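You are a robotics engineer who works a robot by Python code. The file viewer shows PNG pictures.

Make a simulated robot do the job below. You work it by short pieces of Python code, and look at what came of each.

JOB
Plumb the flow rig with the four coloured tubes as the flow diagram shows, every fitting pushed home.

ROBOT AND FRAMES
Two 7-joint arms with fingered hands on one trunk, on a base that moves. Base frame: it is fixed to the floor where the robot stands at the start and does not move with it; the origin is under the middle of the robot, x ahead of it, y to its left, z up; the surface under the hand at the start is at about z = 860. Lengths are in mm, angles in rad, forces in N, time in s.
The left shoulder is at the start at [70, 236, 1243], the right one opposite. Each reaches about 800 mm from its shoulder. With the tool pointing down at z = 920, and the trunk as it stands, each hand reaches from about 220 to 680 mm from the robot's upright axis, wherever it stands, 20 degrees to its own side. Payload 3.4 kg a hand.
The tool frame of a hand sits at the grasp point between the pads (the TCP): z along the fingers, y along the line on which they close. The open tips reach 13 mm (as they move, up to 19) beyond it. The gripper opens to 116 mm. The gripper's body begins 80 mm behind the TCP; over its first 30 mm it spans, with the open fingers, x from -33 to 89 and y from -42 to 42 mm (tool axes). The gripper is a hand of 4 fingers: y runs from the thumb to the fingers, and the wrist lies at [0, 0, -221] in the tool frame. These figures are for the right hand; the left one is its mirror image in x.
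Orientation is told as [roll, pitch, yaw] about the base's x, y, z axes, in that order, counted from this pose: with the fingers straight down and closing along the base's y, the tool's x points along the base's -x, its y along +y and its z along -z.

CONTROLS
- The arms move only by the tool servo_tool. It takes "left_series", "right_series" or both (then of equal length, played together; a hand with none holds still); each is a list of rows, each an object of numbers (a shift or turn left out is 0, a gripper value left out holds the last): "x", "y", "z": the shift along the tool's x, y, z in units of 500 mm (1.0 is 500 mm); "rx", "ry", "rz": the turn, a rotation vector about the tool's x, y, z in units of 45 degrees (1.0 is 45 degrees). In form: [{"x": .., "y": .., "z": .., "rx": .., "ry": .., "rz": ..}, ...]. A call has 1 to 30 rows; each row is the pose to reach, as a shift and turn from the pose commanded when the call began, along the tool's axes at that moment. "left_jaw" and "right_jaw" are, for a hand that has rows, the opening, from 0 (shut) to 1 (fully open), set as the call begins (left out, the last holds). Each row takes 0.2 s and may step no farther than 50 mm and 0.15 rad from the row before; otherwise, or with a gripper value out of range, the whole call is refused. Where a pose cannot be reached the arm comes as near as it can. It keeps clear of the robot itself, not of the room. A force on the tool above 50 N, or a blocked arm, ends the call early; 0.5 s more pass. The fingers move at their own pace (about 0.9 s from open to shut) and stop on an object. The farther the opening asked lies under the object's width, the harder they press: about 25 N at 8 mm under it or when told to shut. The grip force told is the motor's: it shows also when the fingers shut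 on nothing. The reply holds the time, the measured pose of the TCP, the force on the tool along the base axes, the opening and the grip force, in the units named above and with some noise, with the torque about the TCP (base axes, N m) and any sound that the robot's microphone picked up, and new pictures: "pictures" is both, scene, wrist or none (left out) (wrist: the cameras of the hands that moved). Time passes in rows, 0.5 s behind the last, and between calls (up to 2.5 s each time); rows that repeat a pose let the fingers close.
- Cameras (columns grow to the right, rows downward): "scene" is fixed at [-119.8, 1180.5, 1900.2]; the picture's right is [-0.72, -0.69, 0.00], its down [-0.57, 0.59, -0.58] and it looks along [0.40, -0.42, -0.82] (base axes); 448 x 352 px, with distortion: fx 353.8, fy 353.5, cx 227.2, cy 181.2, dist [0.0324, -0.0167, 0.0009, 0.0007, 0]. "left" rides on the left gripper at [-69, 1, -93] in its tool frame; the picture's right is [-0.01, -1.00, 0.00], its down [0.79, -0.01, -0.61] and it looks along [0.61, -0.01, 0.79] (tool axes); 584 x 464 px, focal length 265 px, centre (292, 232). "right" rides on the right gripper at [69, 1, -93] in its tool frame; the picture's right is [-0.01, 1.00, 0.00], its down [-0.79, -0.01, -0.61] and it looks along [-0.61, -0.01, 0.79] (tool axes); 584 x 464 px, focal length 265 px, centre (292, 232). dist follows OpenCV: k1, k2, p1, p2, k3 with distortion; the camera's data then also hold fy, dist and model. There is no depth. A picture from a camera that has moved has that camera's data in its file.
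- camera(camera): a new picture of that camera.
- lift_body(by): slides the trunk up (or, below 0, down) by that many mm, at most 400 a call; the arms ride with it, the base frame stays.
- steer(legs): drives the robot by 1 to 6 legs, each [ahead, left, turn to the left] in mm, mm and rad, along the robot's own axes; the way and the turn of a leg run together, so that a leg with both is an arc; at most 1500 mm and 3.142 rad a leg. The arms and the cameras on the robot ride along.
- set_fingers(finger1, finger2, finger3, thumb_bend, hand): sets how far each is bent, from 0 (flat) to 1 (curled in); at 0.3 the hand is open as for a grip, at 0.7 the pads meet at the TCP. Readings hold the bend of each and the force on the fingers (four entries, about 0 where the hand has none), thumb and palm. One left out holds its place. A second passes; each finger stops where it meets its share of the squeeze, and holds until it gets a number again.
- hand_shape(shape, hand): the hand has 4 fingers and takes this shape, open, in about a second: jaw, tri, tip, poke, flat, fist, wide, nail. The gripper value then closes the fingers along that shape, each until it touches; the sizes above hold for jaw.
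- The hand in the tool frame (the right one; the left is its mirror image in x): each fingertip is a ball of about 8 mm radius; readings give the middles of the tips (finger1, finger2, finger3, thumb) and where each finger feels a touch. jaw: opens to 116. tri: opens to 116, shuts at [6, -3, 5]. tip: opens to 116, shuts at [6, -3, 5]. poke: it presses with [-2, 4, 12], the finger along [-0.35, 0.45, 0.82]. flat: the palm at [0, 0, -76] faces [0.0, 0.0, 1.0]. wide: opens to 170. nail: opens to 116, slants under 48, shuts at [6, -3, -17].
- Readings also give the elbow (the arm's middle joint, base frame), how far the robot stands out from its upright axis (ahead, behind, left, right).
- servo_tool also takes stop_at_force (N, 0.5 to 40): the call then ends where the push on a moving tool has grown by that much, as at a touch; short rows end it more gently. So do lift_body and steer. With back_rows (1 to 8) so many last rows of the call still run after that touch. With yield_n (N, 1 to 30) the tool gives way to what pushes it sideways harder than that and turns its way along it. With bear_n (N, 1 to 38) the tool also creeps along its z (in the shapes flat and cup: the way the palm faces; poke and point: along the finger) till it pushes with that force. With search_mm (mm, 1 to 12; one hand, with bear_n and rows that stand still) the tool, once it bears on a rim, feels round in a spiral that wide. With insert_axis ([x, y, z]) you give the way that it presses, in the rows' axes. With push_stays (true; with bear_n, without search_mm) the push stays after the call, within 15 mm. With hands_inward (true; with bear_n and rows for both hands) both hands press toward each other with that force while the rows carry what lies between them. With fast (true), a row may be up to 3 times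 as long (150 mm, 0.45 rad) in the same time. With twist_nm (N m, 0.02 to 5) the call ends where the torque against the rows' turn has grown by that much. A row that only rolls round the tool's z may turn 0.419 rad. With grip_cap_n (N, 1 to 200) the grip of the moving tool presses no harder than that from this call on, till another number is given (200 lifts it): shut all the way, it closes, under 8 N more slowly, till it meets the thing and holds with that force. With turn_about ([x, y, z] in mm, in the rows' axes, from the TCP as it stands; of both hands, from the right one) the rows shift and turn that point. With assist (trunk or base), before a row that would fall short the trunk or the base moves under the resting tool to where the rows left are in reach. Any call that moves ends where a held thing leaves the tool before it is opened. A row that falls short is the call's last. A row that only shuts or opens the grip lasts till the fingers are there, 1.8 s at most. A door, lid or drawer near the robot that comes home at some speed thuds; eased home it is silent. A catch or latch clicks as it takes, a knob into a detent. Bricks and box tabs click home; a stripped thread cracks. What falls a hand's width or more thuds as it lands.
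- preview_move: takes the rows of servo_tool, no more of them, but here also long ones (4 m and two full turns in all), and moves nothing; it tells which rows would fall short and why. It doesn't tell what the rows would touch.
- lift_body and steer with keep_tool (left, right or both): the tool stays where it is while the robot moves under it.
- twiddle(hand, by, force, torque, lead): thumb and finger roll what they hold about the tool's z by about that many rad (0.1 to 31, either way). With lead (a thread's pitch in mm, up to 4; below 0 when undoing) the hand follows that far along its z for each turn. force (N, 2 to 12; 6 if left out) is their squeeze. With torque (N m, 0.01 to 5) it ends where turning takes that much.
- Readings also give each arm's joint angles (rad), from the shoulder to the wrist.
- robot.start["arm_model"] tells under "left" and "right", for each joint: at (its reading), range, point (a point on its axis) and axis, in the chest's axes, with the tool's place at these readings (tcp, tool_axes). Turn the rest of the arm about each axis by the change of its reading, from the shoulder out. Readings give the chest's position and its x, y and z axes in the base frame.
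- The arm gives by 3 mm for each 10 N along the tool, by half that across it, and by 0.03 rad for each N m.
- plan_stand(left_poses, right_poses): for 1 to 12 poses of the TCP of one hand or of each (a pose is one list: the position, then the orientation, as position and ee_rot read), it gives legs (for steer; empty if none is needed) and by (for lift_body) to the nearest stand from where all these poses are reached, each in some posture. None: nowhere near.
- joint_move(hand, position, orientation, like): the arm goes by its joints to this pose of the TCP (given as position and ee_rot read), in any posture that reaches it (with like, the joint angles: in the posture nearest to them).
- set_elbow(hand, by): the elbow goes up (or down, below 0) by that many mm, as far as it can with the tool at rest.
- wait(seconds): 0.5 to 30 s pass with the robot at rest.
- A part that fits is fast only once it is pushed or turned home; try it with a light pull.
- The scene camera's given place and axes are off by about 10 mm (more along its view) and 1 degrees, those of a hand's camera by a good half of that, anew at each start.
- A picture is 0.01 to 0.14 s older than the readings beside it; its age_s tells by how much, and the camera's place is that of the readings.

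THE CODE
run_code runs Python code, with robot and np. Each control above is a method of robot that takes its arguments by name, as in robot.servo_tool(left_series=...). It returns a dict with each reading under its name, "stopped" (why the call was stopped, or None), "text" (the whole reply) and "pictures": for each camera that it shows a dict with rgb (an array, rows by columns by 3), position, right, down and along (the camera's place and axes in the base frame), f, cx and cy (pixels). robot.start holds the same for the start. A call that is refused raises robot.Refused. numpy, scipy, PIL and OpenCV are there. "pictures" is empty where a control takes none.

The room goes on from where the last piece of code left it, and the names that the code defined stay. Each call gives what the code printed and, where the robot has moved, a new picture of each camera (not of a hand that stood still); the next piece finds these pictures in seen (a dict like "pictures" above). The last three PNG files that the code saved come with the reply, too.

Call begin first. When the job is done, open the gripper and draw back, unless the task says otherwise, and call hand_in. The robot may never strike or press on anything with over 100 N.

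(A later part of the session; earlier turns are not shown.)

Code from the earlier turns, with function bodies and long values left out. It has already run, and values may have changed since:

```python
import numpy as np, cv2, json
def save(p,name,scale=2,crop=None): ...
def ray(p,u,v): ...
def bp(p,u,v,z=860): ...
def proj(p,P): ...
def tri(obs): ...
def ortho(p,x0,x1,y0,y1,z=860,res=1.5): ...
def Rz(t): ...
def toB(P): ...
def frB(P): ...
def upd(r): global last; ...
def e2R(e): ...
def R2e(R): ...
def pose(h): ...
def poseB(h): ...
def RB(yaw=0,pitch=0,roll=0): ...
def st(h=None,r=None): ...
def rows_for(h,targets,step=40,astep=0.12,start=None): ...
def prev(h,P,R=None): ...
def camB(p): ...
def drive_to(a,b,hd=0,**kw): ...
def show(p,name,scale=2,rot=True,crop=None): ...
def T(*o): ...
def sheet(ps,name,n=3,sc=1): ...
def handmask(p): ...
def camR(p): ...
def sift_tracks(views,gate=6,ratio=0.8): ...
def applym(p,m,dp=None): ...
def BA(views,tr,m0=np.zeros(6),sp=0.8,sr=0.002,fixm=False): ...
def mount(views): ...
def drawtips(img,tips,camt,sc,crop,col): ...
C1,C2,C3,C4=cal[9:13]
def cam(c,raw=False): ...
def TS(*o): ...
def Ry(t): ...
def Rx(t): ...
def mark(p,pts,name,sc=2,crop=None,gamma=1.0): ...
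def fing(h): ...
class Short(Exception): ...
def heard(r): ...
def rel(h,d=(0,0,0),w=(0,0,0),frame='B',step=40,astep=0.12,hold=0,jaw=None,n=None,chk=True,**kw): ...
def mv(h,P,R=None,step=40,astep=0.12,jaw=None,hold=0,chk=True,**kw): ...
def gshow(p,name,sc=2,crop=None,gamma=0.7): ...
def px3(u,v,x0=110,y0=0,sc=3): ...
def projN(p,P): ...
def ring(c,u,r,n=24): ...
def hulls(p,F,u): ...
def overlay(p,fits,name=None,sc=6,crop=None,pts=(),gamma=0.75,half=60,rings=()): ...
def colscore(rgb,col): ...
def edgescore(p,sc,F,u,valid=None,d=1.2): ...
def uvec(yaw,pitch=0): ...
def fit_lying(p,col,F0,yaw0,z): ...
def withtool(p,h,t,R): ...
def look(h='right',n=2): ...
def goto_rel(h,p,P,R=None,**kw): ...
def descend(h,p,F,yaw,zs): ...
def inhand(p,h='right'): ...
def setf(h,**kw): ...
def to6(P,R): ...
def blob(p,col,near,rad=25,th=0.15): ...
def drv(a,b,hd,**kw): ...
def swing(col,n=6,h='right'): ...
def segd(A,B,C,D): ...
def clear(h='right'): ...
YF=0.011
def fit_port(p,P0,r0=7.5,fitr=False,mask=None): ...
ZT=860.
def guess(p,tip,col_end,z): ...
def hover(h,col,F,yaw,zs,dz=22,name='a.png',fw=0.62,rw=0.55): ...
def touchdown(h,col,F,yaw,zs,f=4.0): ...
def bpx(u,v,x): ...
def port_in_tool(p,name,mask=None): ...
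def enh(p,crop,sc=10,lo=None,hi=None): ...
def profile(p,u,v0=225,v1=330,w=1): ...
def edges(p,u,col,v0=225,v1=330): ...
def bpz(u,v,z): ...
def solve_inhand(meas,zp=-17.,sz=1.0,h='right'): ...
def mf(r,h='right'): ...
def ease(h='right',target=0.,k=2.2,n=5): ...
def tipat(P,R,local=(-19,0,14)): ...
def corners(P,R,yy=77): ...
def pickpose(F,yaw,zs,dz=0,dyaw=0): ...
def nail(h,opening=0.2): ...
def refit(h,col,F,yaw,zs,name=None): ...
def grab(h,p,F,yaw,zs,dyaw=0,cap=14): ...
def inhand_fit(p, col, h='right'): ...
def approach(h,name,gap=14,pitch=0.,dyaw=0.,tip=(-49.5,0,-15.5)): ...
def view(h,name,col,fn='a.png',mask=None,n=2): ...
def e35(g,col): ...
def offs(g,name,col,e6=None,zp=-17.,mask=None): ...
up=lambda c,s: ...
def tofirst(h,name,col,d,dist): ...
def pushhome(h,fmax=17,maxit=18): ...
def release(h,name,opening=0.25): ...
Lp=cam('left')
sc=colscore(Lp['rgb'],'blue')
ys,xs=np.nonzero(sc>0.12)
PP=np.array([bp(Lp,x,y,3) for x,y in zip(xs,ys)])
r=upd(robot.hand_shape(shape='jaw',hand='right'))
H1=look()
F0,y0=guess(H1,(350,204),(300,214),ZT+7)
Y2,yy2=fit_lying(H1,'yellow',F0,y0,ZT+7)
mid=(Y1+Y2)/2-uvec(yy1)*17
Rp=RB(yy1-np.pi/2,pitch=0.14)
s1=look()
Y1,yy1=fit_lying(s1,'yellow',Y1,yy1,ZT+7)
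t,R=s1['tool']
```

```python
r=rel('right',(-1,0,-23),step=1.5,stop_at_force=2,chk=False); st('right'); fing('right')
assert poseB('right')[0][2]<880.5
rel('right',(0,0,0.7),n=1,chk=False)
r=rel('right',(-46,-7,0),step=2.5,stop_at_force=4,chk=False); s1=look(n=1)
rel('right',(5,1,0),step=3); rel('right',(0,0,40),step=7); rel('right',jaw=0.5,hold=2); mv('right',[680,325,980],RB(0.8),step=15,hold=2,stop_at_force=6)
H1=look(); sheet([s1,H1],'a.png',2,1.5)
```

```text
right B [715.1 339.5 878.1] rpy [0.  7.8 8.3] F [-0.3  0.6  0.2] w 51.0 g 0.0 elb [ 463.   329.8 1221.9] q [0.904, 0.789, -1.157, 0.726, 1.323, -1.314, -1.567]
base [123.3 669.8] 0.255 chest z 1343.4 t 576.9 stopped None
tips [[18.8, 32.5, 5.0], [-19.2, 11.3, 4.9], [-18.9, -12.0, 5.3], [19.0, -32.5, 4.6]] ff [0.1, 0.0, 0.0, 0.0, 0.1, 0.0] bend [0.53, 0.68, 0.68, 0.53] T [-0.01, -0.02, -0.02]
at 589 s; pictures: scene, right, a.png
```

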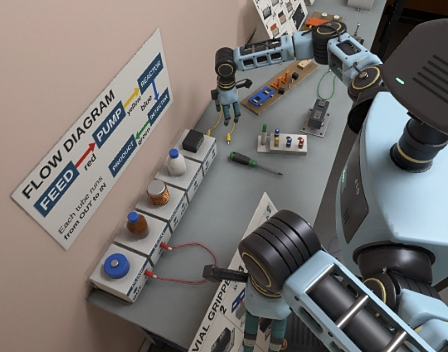

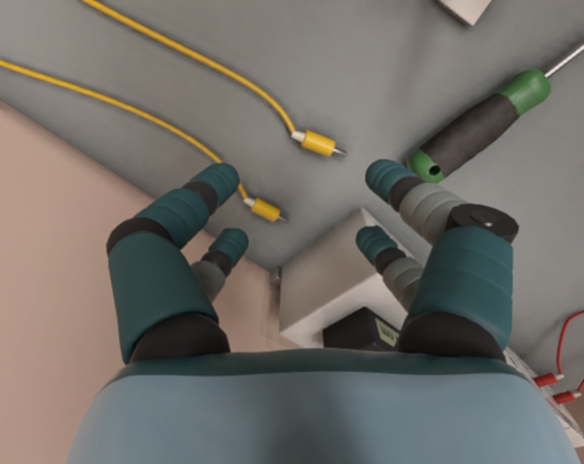

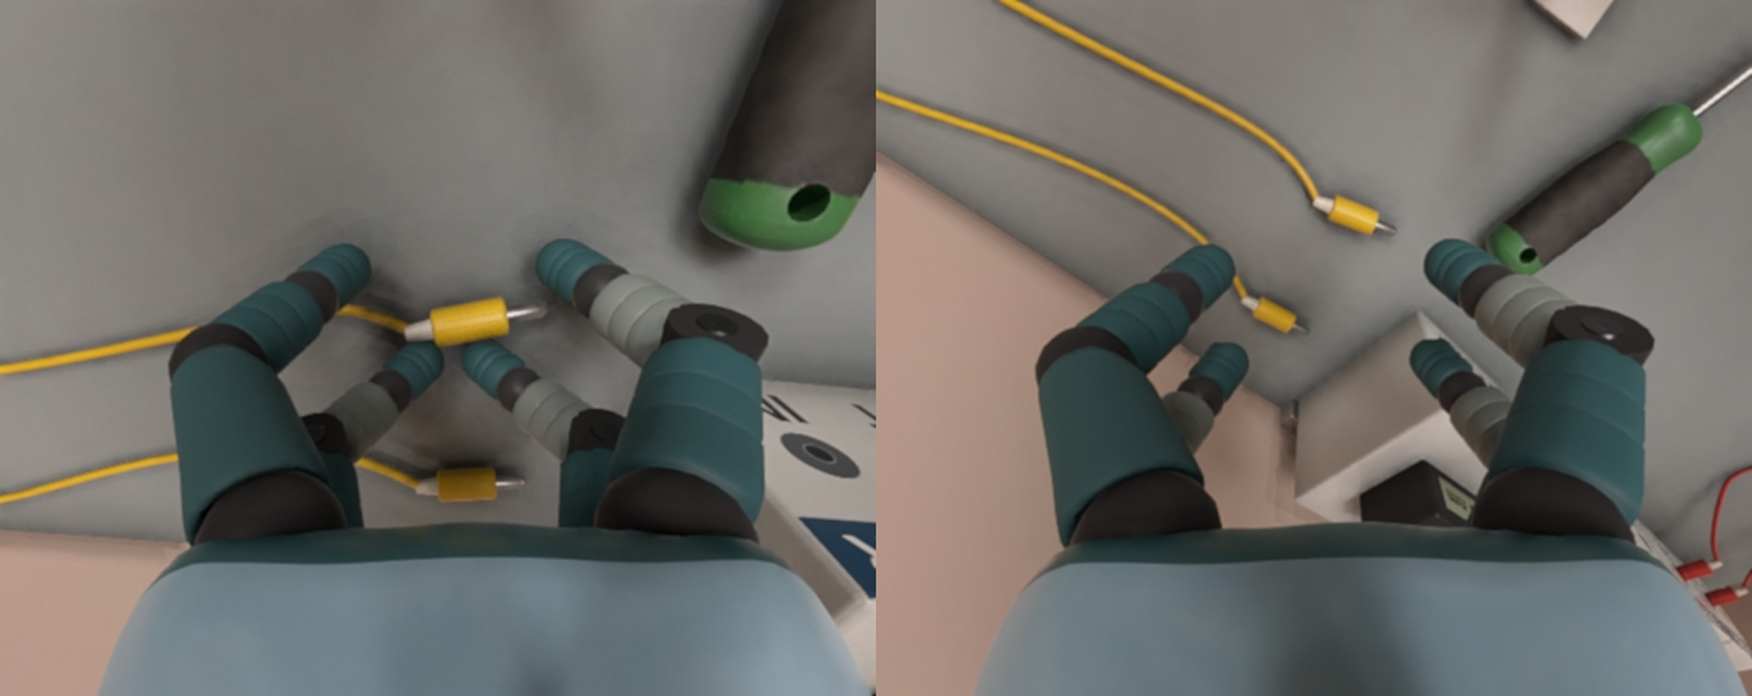

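```python
F0,y0=guess(H1,(346,153),(292,134),ZT+7); Y1,yy1=fit_lying(H1,'yellow',F0,y0,ZT+7); print(Y1,np.degrees(yy1))
P,R=pickpose(Y1,yy1,ZT,0,-0.1); corners(P,R); print('cam',P+R@[89,0,-93])
P,R=pickpose(Y1,yy1,ZT,120,-0.1); print(prev('right',P,R)); mv('right',P,R,step=15); nail('right',0.21)
P,R=pickpose(Y1,yy1,ZT,22,-0.1); mv('right',P,R,step=10,stop_at_force=4,hold=1); st('right'); fing('right')
p,Y1,yy1=refit('right','yellow',Y1,yy1,ZT,'a.png')
```

```text
[666.7 350.2 867. ] 113.46826232788771
[[743.0, 371.0, 894.0], [596.0, 324.0, 894.0], [761.0, 312.0, 894.0], [615.0, 265.0, 894.0]]
cam [705.8 233.1 945. ]
every row is in reach
right fingertips at the last pose, as now bent (base frame): [[501.0, 501.0, 967.0], [477.0, 531.0, 967.0], [535.0, 577.0, 967.0], [559.0, 547.0, 966.0]]
>> right hand out of reach, approached as far as the arm can: row 1 (row 1: joint 7 at its end (1 is at the shoulder); short by 11.0 mm and 0.017 rad)
right B [675.5 317.6 973.3] rpy [ -0.3   0.9 107. ] F [ 0.8  0.2 -0.2] w 24.5 g 0.1 elb [ 413.5  234.3 1330. ] q [1.522, 1.295, -1.99, 1.47, 1.59, -1.101, -3.007]
base [123.3 669.8] 0.255 chest z 1346.0 t 596.4 stopped None
Traceback (most recent call last):
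  File "code92", line 5, in <module>
    P,R=pickpose(Y1,yy1,ZT,22,-0.1); mv('right',P,R,step=10,stop_at_force=4,hold=1); st('right'); fing('right')
                                     ~~^^^^^^^^^^^^^^^^^^^^^^^^^^^^^^^^^^^^^^^^^^^^
  File "code26", line 35, in mv
    if r['stopped'] or np.linalg.norm(e)>7 or ea>0.05: st(h); raise Short(str(e)+str(ea))
                                                              ^^^^^^^^^^^^^^^^^^^^^^^^^^^
Short: [-3.2 -0.3 99.3]0.020067315428216145
at 596 s; pictures: scene, right
```

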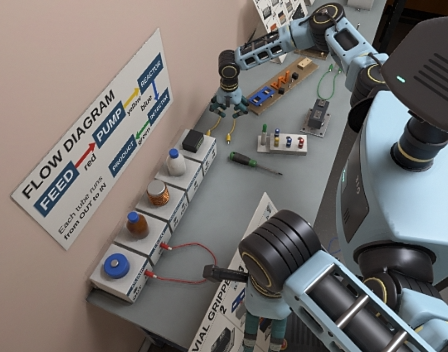

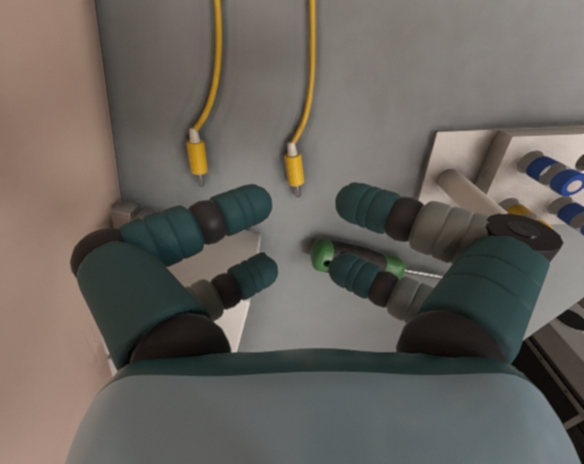

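```python
mv('right',[672,318,975],RB(1.45),step=10)
for dy in (-0.2,-0.3,-0.4,-0.5):
    P,R=pickpose(Y1,yy1,ZT,0,dy); print(dy,np.degrees(yy1+dy),prev('right',P,R).split('\n')[0])
```

```text
-0.2 102.00910642527126 every row is in reach
-0.3 96.27952847396303 every row is in reach
-0.4 90.5499505226548 every row is in reach
-0.5 84.82037257134655 every row is in reach
at 598 s; pictures: scene, right
```

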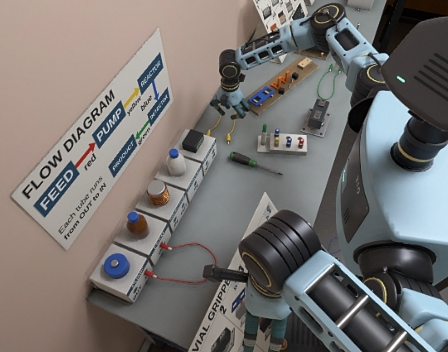

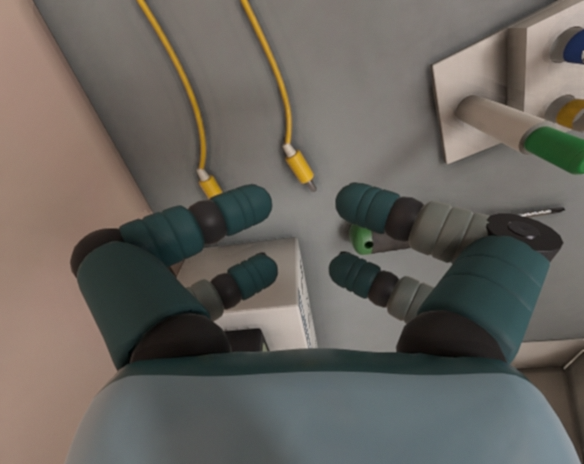

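```python
P,R=pickpose(Y1,yy1,ZT,60,-0.35); mv('right',P,R,step=10,stop_at_force=4); st('right')
P,R=pickpose(Y1,yy1,ZT,22,-0.35); mv('right',P,R,step=10,stop_at_force=4,hold=1); st('right'); fing('right')
p,Y1,yy1=refit('right','yellow',Y1,yy1,ZT,'a.png')
```

```text
right B [673.5 316.8 912.2] rpy [ 0.2  0.1 93.6] F [-0.4  0.3  0.7] w 24.5 g 0.0 elb [ 426.8  248.8 1305.7] q [1.342, 1.192, -1.97, 1.321, 1.642, -0.958, -2.826]
base [123.3 669.8] 0.255 chest z 1346.0 t 600.8 stopped None
right B [673.8 318.5 873.1] rpy [ 0.2  0.  93.6] F [-0.9  0.  -0.5] w 24.5 g 0.1 elb [ 442.1  265.2 1290.2] q [1.272, 1.098, -2.014, 1.197, 1.716, -0.862, -2.869]
base [123.3 669.8] 0.255 chest z 1345.4 t 603.0 stopped None
tips [[18.7, 20.2, -18.8], [-18.8, 20.8, -18.2], [-18.7, -19.9, -17.8], [19.2, -19.9, -15.9]] ff [0.1, 0.0, 0.1, 0.0, 0.1, 0.0] bend [0.66, 0.67, 0.67, 0.48] T [-0.02, -0.02, 0.0]
fit [667.8 348.5 867. ] 112.3 in tool [-31.3   3.6   6.3]
at 603 s; pictures: scene, right, a.png
```

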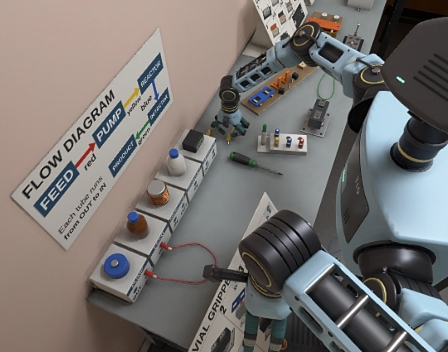

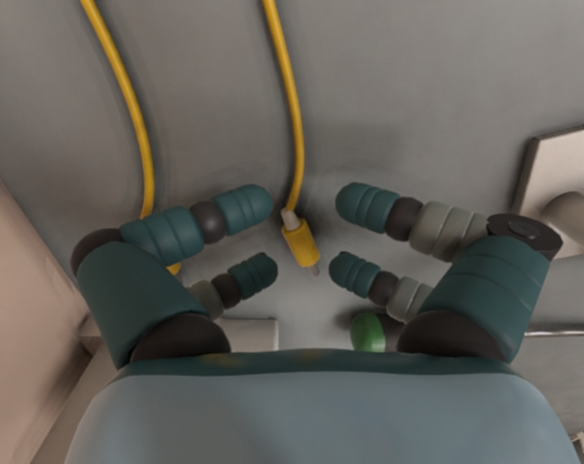

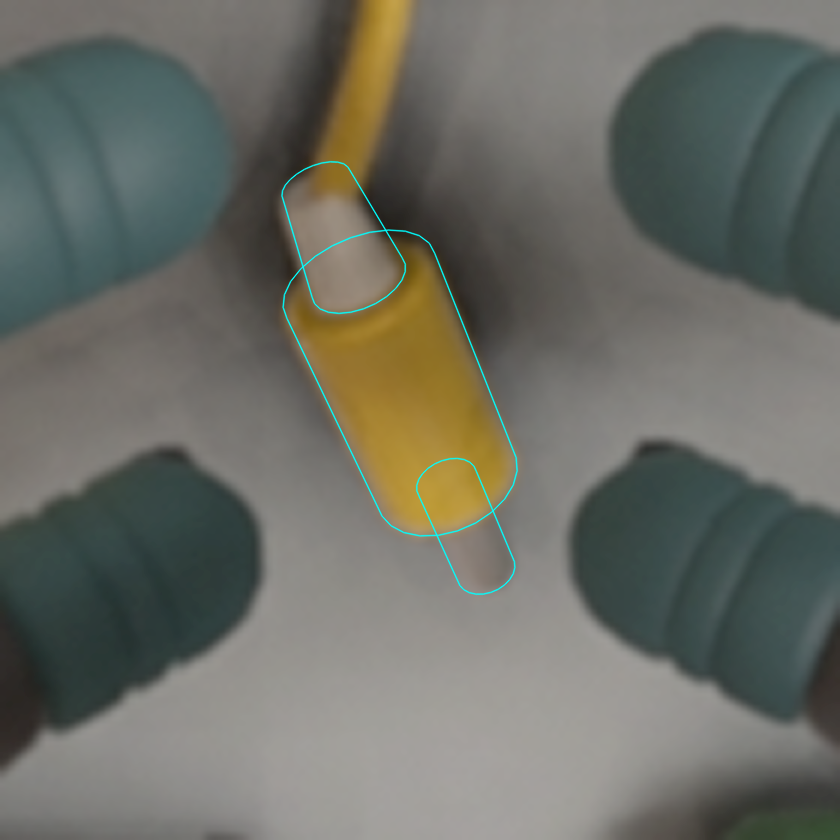

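```python
qa,qb=grab('right',p,Y1,yy1,ZT,-0.33); st('right')
```

```text
STOPPED stopped in row 14 (right hand): the force on the tool changed by as much as was asked; the commanded pose now lies on the row's line, as far along as the tool got
right B [673.9 314.  852.1] rpy [-0.3 -0.2 93.1] F [0.1 0.1 1.9] w 24.5 g 0.0 elb [ 449.9  276.3 1276.7] q [1.197, 1.045, -1.991, 1.105, 1.759, -0.817, -2.913]
base [123.3 669.8] 0.257 chest z 1345.4 t 607.6 stopped stopped in row 14 (right hand): the force on the tool changed by as much as was asked; the commanded pose now lies on the row's line, as far along as the tool got
tips [[18.8, 20.1, -16.3], [-18.9, 20.1, -16.9], [-18.7, -19.9, -17.8], [19.3, -19.5, -17.5]] ff [0.8, 0.4, 0.1, 0.0, 0.1, 0.1] bend [0.66, 0.66, 0.66, 0.48] T [0.02, 0.03, 0.0]
tips [[19.3, 6.8, -17.6], [-19.1, 12.9, -18.7], [-19.0, -13.6, -18.6], [18.6, -6.3, -16.8]] ff [0.0, 3.5, 3.8, 0.0, 0.1, 0.0] bend [0.75, 0.72, 0.72, 0.56] T [-0.02, -0.02, 0.03]
tips [[19.3, 6.8, -17.6], [-19.3, 11.7, -18.4], [-18.5, -12.3, -18.2], [18.2, -5.1, -17.7]] ff [0.0, 9.4, 10.2, 0.0, 0.0, 0.0] bend [0.75, 0.73, 0.72, 0.56] T [0.01, 0.01, 0.03]
[None, [-20.4, 5.5, -17.8], [-16.7, -8.6, -17.2], None]
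right B [676.  313.9 859.2] rpy [-0.3 -0.2 93.1] F [ 0.  -0.4 -0.8] w 0.0 g 13.7 elb [ 447.1  273.2 1282.6] q [1.215, 1.065, -1.99, 1.133, 1.742, -0.831, -2.899]
base [123.3 669.8] 0.255 chest z 1345.4 t 611.7 stopped None
at 613 s; pictures: scene, right, a.png
```

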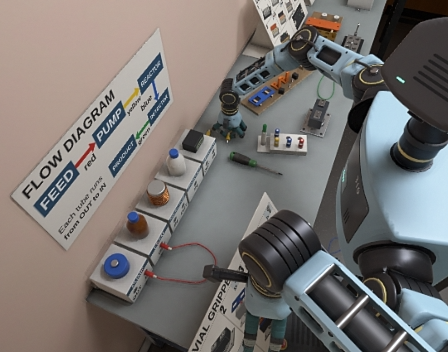

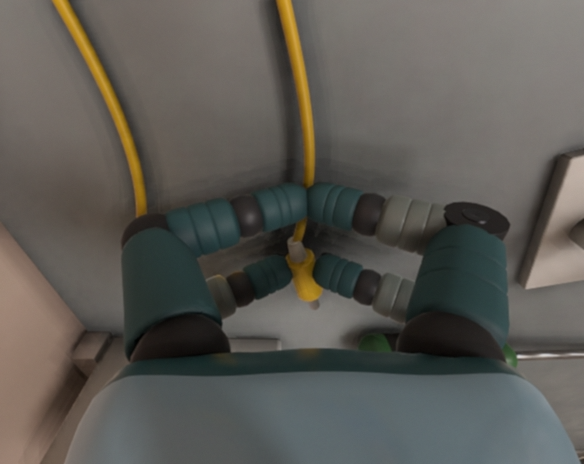

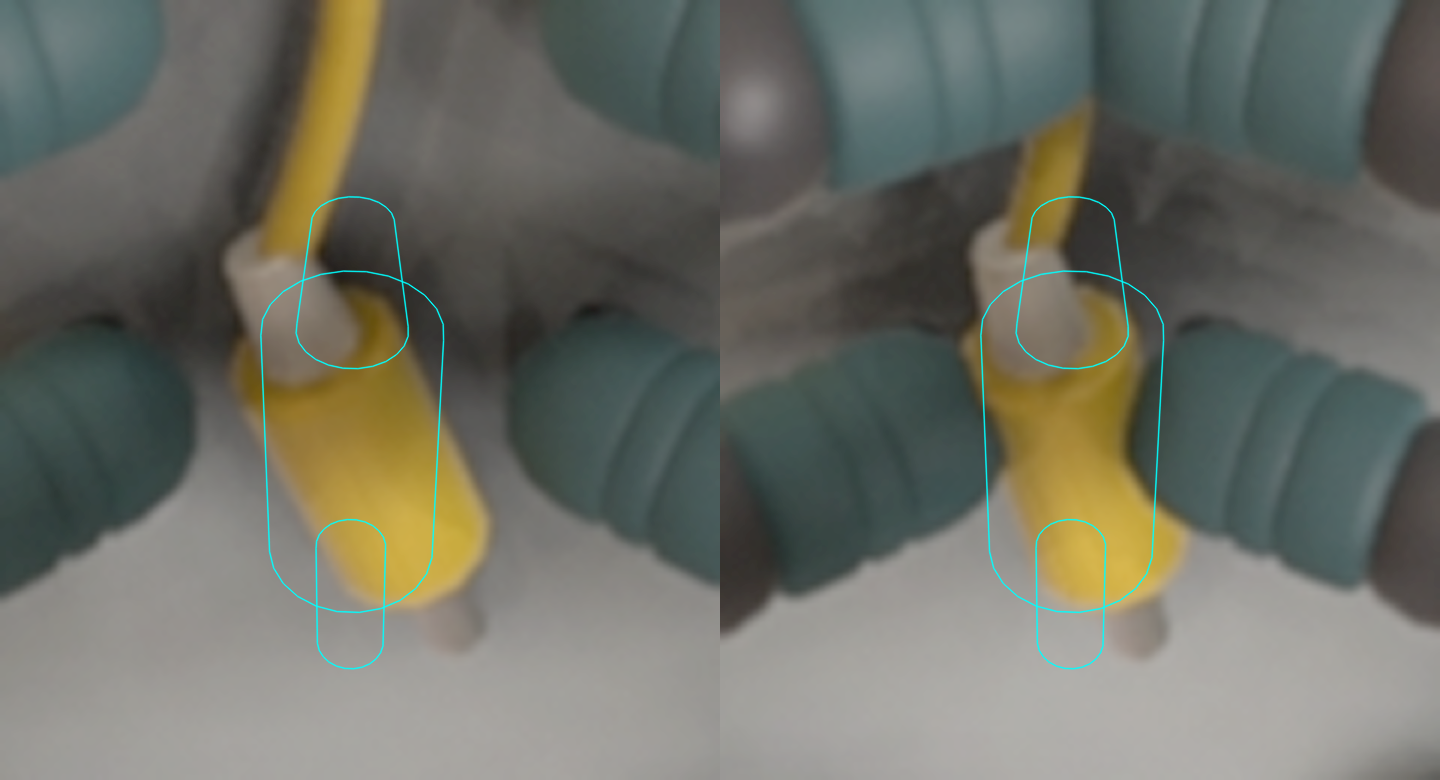

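```python
rel('right',(0,0,0),(0,0,0.36),frame='T',n=5,turn_about=[-19,0,-17]); st('right')
r=rel('right',(0,0,-10),step=0.8,stop_at_force=1.5,chk=False); st('right')
rel('right',jaw=0.2,hold=3,grip_cap_n=5); rel('right',(0,0,18),step=6,hold=1)
t,R=poseB('right'); y0=R2e(R)[2]+0.22
p,Y1,yy1=refit('right','yellow',t+R@[-19,0,0]+uvec(y0)*15.5,y0,ZT,'a.png')
```

```text
right B [669.2 316.2 858.5] rpy [-0.3 -0.1 72.7] F [-0.1 -0.1  0. ] w 0.0 g 14.4 elb [ 441.5  270.9 1284.2] q [1.215, 1.086, -1.986, 1.176, 1.71, -0.829, -2.513]
base [123.3 669.8] 0.255 chest z 1345.4 t 617.6 stopped None
Traceback (most recent call last):
  File "code96", line 2, in <module>
    rel('right',(0,0,0),(0,0,0.36),frame='T',n=5,turn_about=[-19,0,-17]); st('right')
    ~~~^^^^^^^^^^^^^^^^^^^^^^^^^^^^^^^^^^^^^^^^^^^^^^^^^^^^^^^^^^^^^^^^^
  File "code26", line 18, in rel
    if r['stopped'] or np.linalg.norm(e)>7: st(h); raise Short(str(e))
                                                   ^^^^^^^^^^^^^^^^^^^
Short: [-6.8  2.4 -0.7]
at 618 s; pictures: scene, right
```

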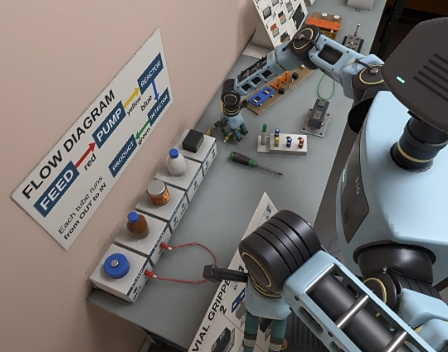

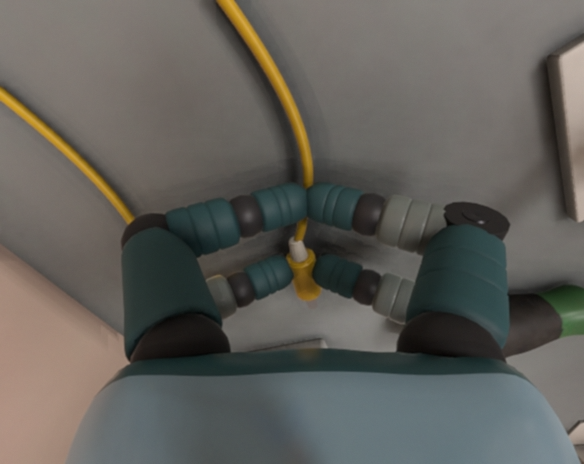

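```python
r=rel('right',(0,0,-10),step=0.8,stop_at_force=1.5,chk=False); st('right')
rel('right',jaw=0.2,hold=3,grip_cap_n=5); rel('right',(0,0,18),step=6,hold=1)
t,R=poseB('right'); y0=R2e(R)[2]+0.22
p,Y1,yy1=refit('right','yellow',t+R@[-19,0,0]+uvec(y0)*15.5,y0,ZT,'a.png')
```

```text
STOPPED stopped in row 10 (right hand): the force on the tool changed by as much as was asked; the commanded pose now lies on the row's line, as far along as the tool got
right B [667.9 314.8 853.7] rpy [-0.1 -0.1 72.2] F [-0.2 -0.2  0. ] w 0.0 g 4.7 elb [ 443.4  271.5 1277.8] q [1.197, 1.075, -1.979, 1.155, 1.721, -0.82, -2.517]
base [123.3 669.8] 0.255 chest z 1345.4 t 623.6 stopped stopped in row 10 (right hand): the force on the tool changed by as much as was asked; the commanded pose now lies on the row's line, as far along as the tool got
fit [672.9 350.4 867. ] 96.1 in tool [-34.    7.2   4.7]
at 626 s; pictures: scene, right, a.png
```

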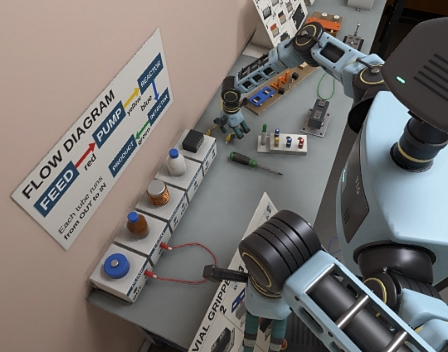

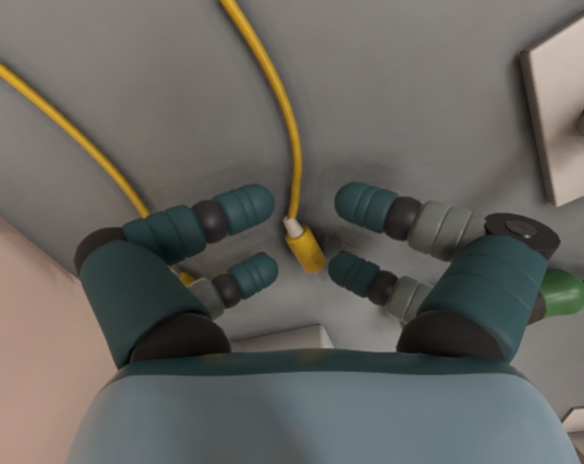

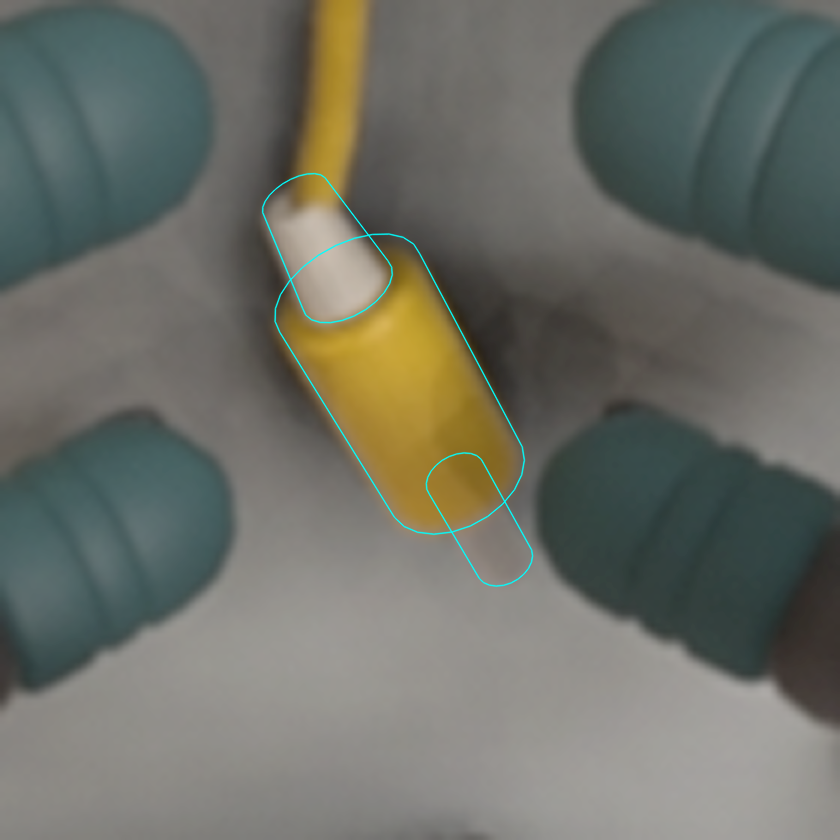

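```python
P,R=pickpose(Y1,yy1,ZT,20); goto_rel('right',p,P,R,step=5,astep=0.08,hold=1,stop_at_force=4); st('right')
p,Y1,yy1=refit('right','yellow',Y1,yy1,ZT,'b.png')
qa,qb=grab('right',p,Y1,yy1,ZT,0); st('right')
```

```text
right B [675.2 314.3 871.4] rpy [ 0.3 -0.2 96.3] F [ 1.2 -0.   0.5] w 22.7 g 0.0 elb [ 443.   266.  1285.7] q [1.208, 1.096, -1.923, 1.168, 1.696, -0.888, -2.939]
base [123.3 669.8] 0.255 chest z 1345.4 t 627.9 stopped None
fit [672.1 349.3 867. ] 97.0 in tool [-35.4  -0.3   5.2]
STOPPED stopped in row 12 (right hand): the force on the tool changed by as much as was asked; the commanded pose now lies on the row's line, as far along as the tool got
right B [677.1 315.5 851.4] rpy [-0.1  0.3 96.8] F [ 0.2 -0.3  0.8] w 22.7 g 0.1 elb [ 442.7  277.5 1272.6] q [1.154, 1.049, -1.913, 1.11, 1.702, -0.843, -2.955]
base [123.3 669.7] 0.255 chest z 1345.4 t 631.9 stopped stopped in row 12 (right hand): the force on the tool changed by as much as was asked; the commanded pose now lies on the row's line, as far along as the tool got
tips [[19.5, 19.2, -18.4], [-18.1, 19.4, -18.1], [-18.7, -19.6, -17.1], [18.5, -18.8, -17.3]] ff [0.1, 0.0, 0.1, 0.0, 0.1, 0.0] bend [0.67, 0.67, 0.66, 0.48] T [-0.03, 0.03, -0.01]
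tips [[18.4, 8.2, -15.7], [-19.5, 13.3, -18.3], [-19.7, -12.6, -18.0], [19.1, -3.8, -16.5]] ff [0.0, 2.9, 3.1, 0.1, 0.0, 0.1] bend [0.75, 0.72, 0.72, 0.58] T [0.0, 0.01, -0.01]
tips [[19.5, 7.0, -16.3], [-18.9, 12.4, -18.1], [-19.3, -11.6, -19.4], [19.1, -3.8, -16.5]] ff [0.1, 9.1, 9.3, 0.1, 0.0, 0.0] bend [0.75, 0.73, 0.73, 0.58] T [-0.02, -0.0, 0.01]
[None, [-18.9, 6.4, -17.2], [-18.3, -6.9, -15.2], None]
right B [676.5 317.4 859.1] rpy [-0.2  0.2 96.8] F [-0.5 -0.4 -1.3] w 0.0 g 13.8 elb [ 443.4  273.4 1274.9] q [1.169, 1.07, -1.909, 1.141, 1.686, -0.857, -2.941]
base [123.3 669.8] 0.255 chest z 1345.4 t 636.3 stopped None
at 638 s; pictures: scene, right, b.png, a.png
```

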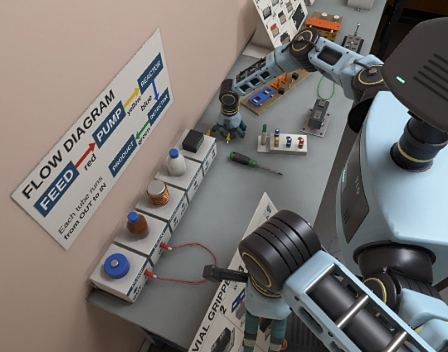

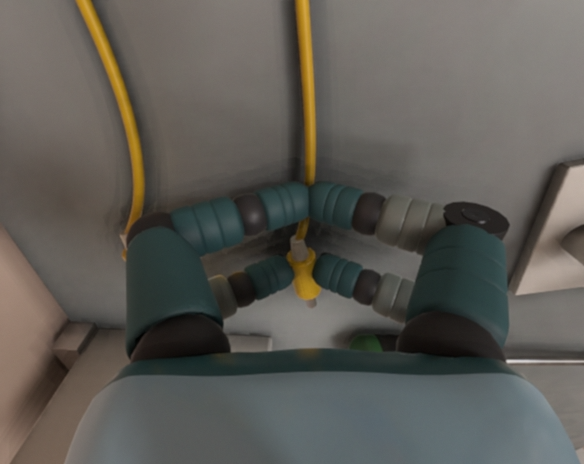

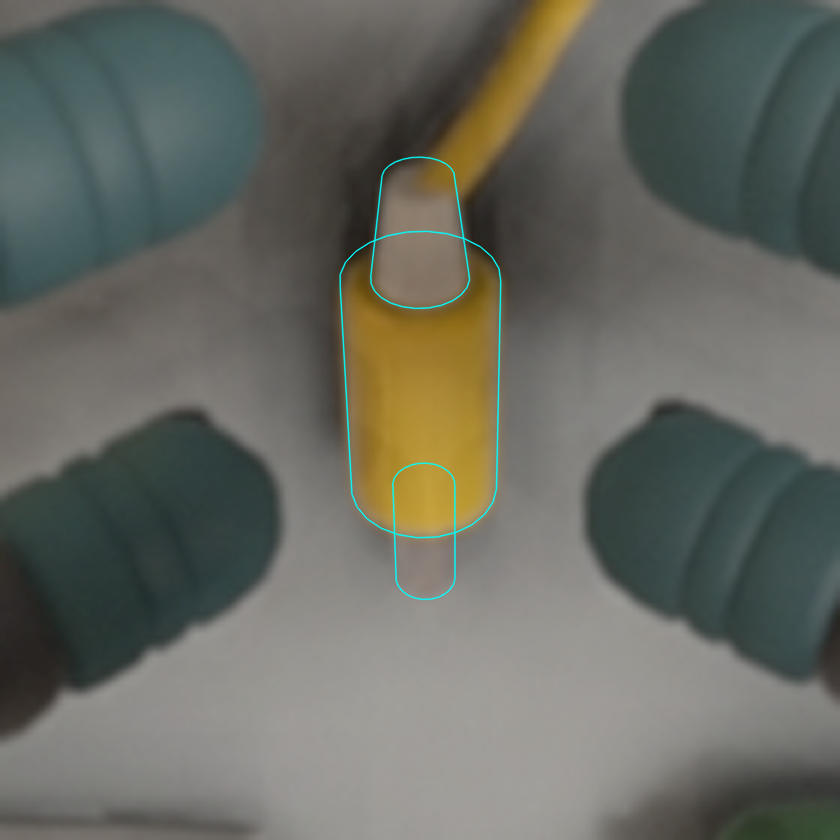

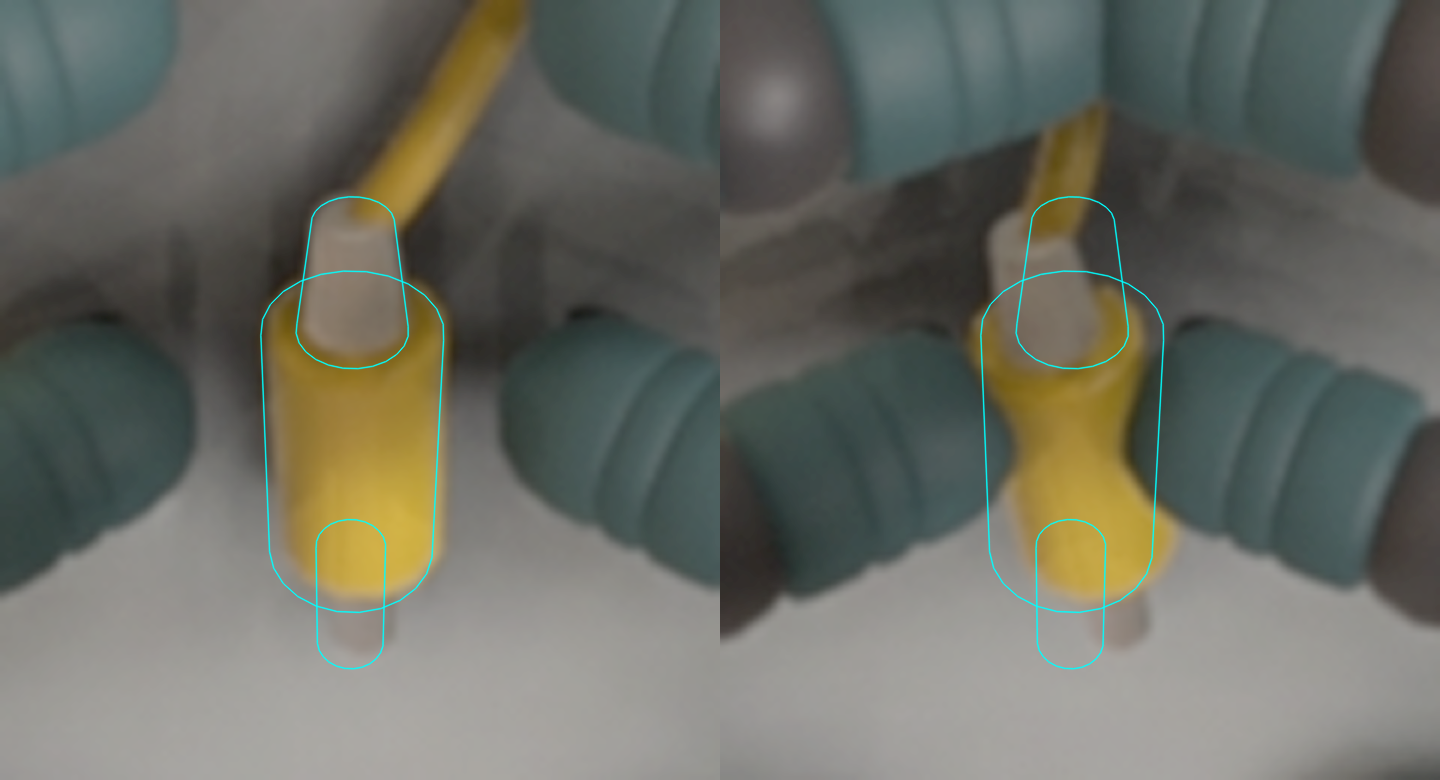

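```python
pts=[(294,170),(270,163),(230,160),(150,171),(70,190),(38,211),(33,225),(45,247),(75,254),(120,245),(205,208),(255,201),(285,206),(301,212)]
Hy=None
PP=np.array([bp(C2,u/2,v/2,862) for u,v in [(476,322),(450,288),(380,243),(280,190),(190,158),(148,157),(135,180),(165,225),(240,257),(330,277),(400,300),(445,335),(460,358)]])
print('yellow length',np.linalg.norm(np.diff(PP,axis=0),axis=1).sum())
def chain(h,targets,step=40,astep=0.12):
    rows=rows_for(h,targets,step,astep)
    print(len(rows),robot.preview_move(**{h+'_series':rows})['text'].split('\n')[0])
YP=[([690,310,1000],RB(1.2)),([715,320,1150],RB(0.5,pitch=-0.3)),([730,340,1350],RB(0.1,pitch=-0.8)),([730,350,1560],RB(0,pitch=-1.1))]
chain('right',YP,45,0.14)
```

```text
yellow length 610.8516251526398
20 every row is in reach
at 641 s; pictures: scene
```

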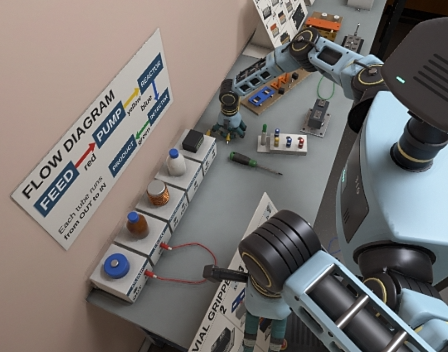

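```python
def path(h,targets,step=40,astep=0.12,chk=True,**kw):
    rows=rows_for(h,targets,step,astep); assert len(rows)<=30,len(rows)
    r=upd(robot.servo_tool(**{h+'_series':rows},**kw)); heard(r)
    e=poseB(h)[0]-np.array(targets[-1][0])
    if r['stopped'] or (chk and np.linalg.norm(e)>8): print(r['stopped']); st(h); raise Short(str(e))
    return r
path('right',YP,30,0.11)
r=upd(robot.lift_body(by=70)); heard(r); st('right'); fing('right')
```

```text
>> heard: thud
right B [ 728.3  349.2 1629.8] rpy [  0.2 -63.1   0.2] F [ 0.3 -0.   0.6] w 0.0 g 14.4 elb [ 391.1  231.9 1484.2] q [2.194, 1.279, -1.218, 1.653, 1.225, -1.564, -1.089]
base [123.3 669.8] 0.255 chest z 1415.6 t 651.9 stopped None
tips [[19.4, 5.7, -17.0], [-18.9, 5.7, -22.2], [-18.5, -6.7, -21.7], [18.4, -3.5, -17.2]] ff [0.0, 0.0, 0.0, 0.0, 0.0, 0.0] bend [0.76, 0.78, 0.77, 0.57] T [0.01, -0.0, -0.02]
at 652 s; pictures: scene, right, left
```

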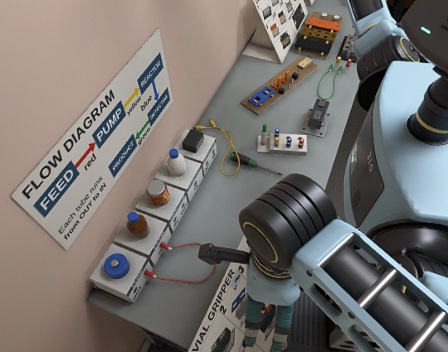

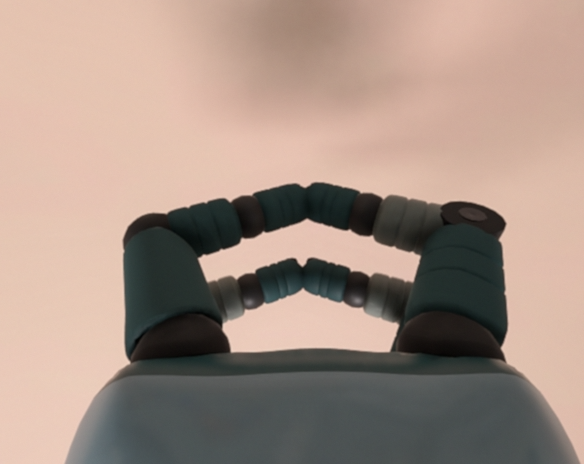

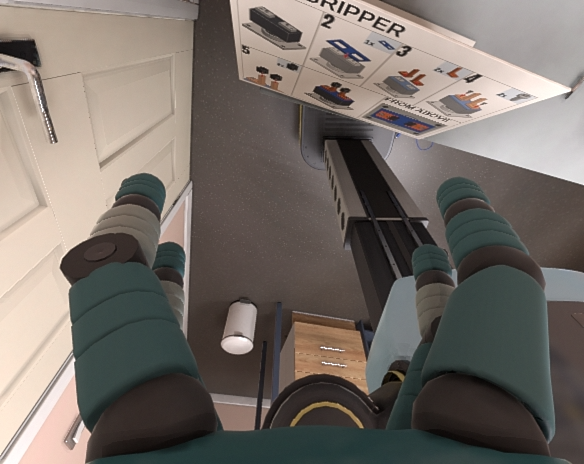

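```python
rel('right',jaw=0.4,hold=1)
path('right',[([660,360,1350],RB(0,pitch=-0.5)),([630,380,1120],RB(YF))],35,0.1)
H1=look(); gshow(H1,'a.png',2); st('right')
show(cam('scene'),'b.png',7,False,(170,90,310,200))
```

```text
right B [ 630.7  381.5 1120.4] rpy [0.2 0.3 0.7] F [ 0.1  0.8 -0.6] w 46.2 g 0.1 elb [ 380.   214.5 1406. ] q [1.407, 1.429, -1.632, 1.848, 1.491, -1.363, -0.899]
base [123.3 669.8] 0.255 chest z 1420.1 t 658.0 stopped None
at 658 s; pictures: scene, right, a.png, b.png
```

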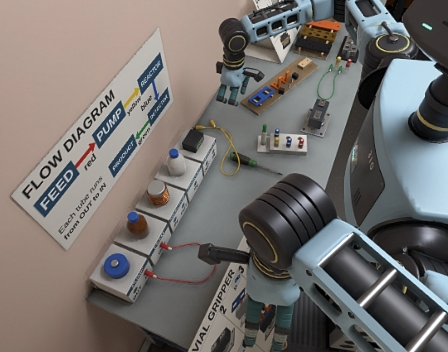

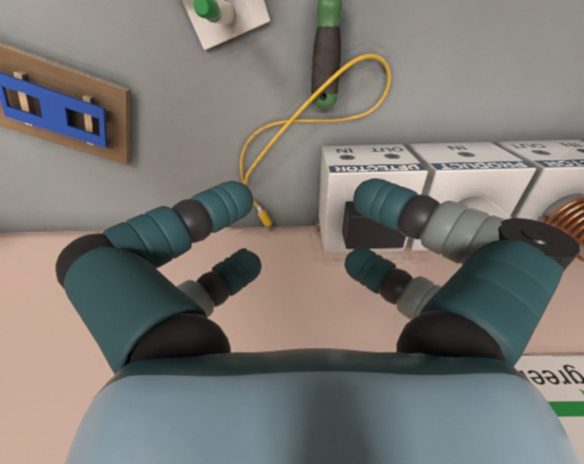

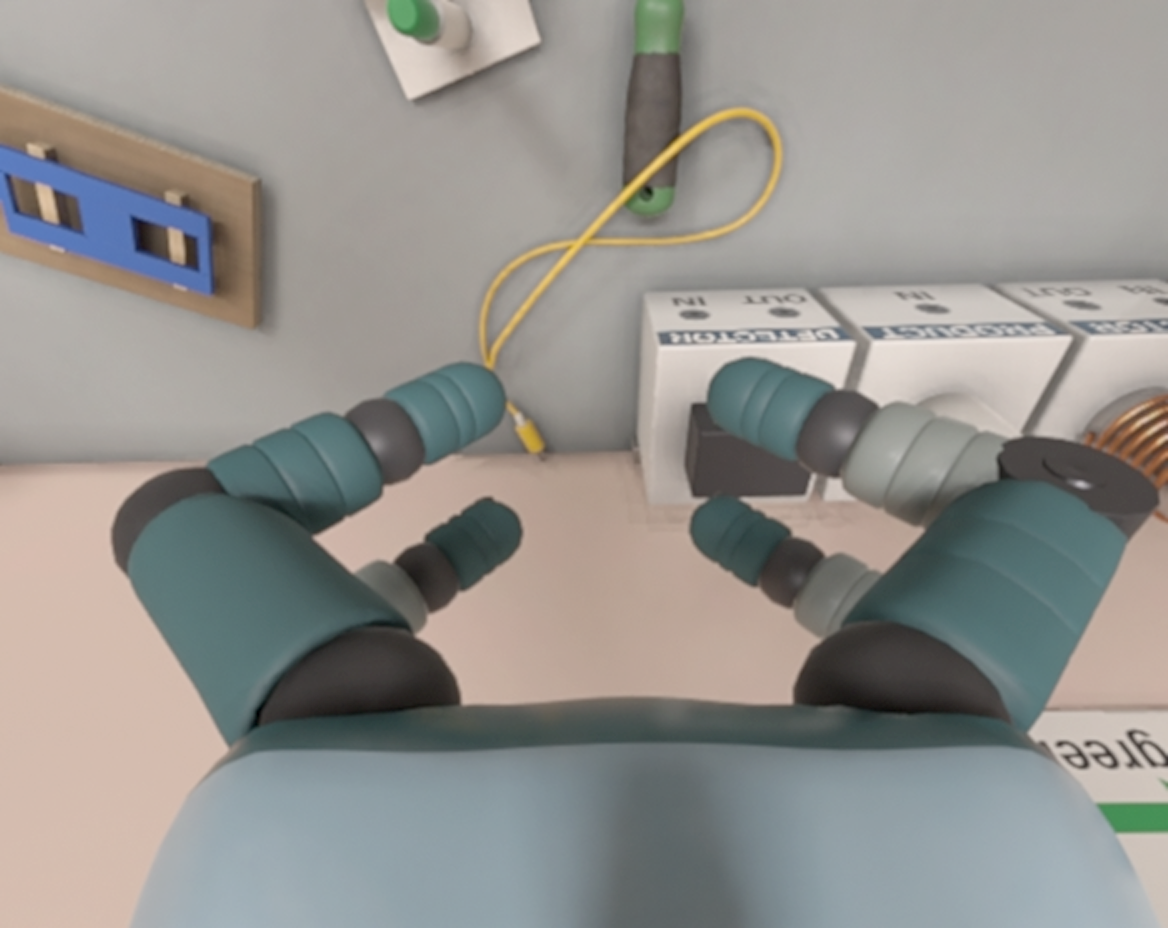

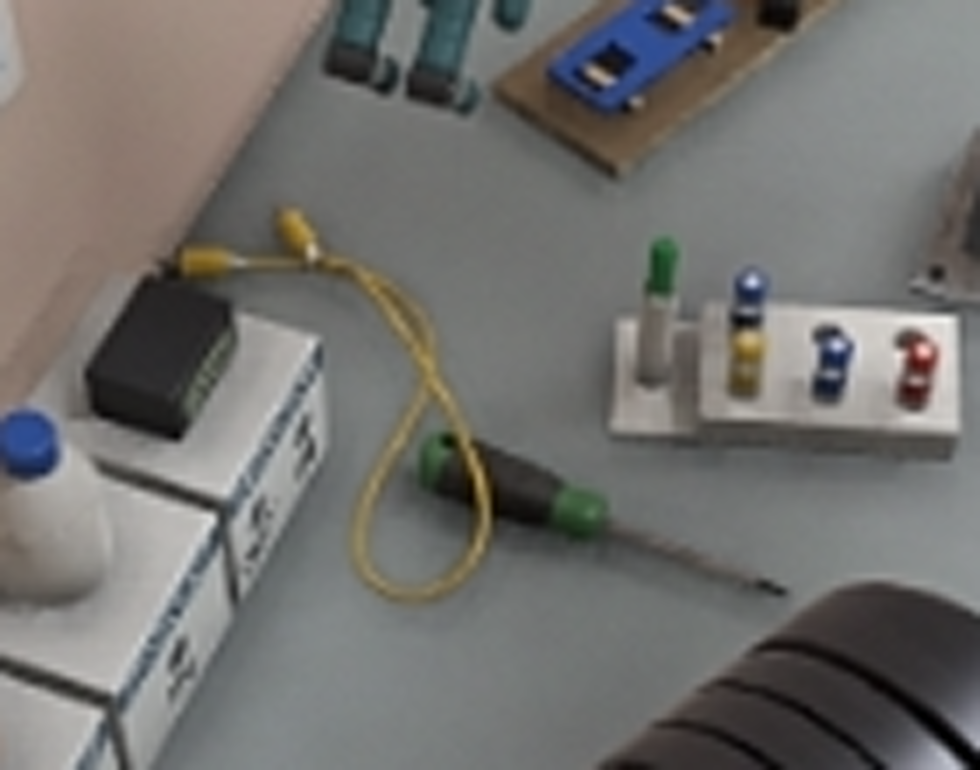

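```python
r=upd(robot.hand_shape(shape='jaw',hand='right')); rel('right',jaw=1.0,hold=1)
mv('right',[600,330,1020],RB(0.6),step=15,hold=2); H2=look()
mv('right',[560,520,1010],RB(-0.7),step=15,hold=2); H3=look(); st('right'); clear()
gshow(H2,'a.png',2); gshow(H3,'b.png',2)
```

```text
right B [ 558.7  519.9 1010.6] rpy [  0.3  -0.4 -40.3] F [-0.2  0.2  0.6] w 115.7 g 0.0 elb [ 437.8  264.6 1355.9] q [1.148, 1.107, -1.709, 1.993, 1.154, -1.189, 0.372]
base [123.3 669.8] 0.255 chest z 1420.1 t 666.1 stopped None
card clearance upper/fore/hand/cam [397, 229, 204, 137] reach 364
at 666 s; pictures: scene, right, a.png, b.png
```

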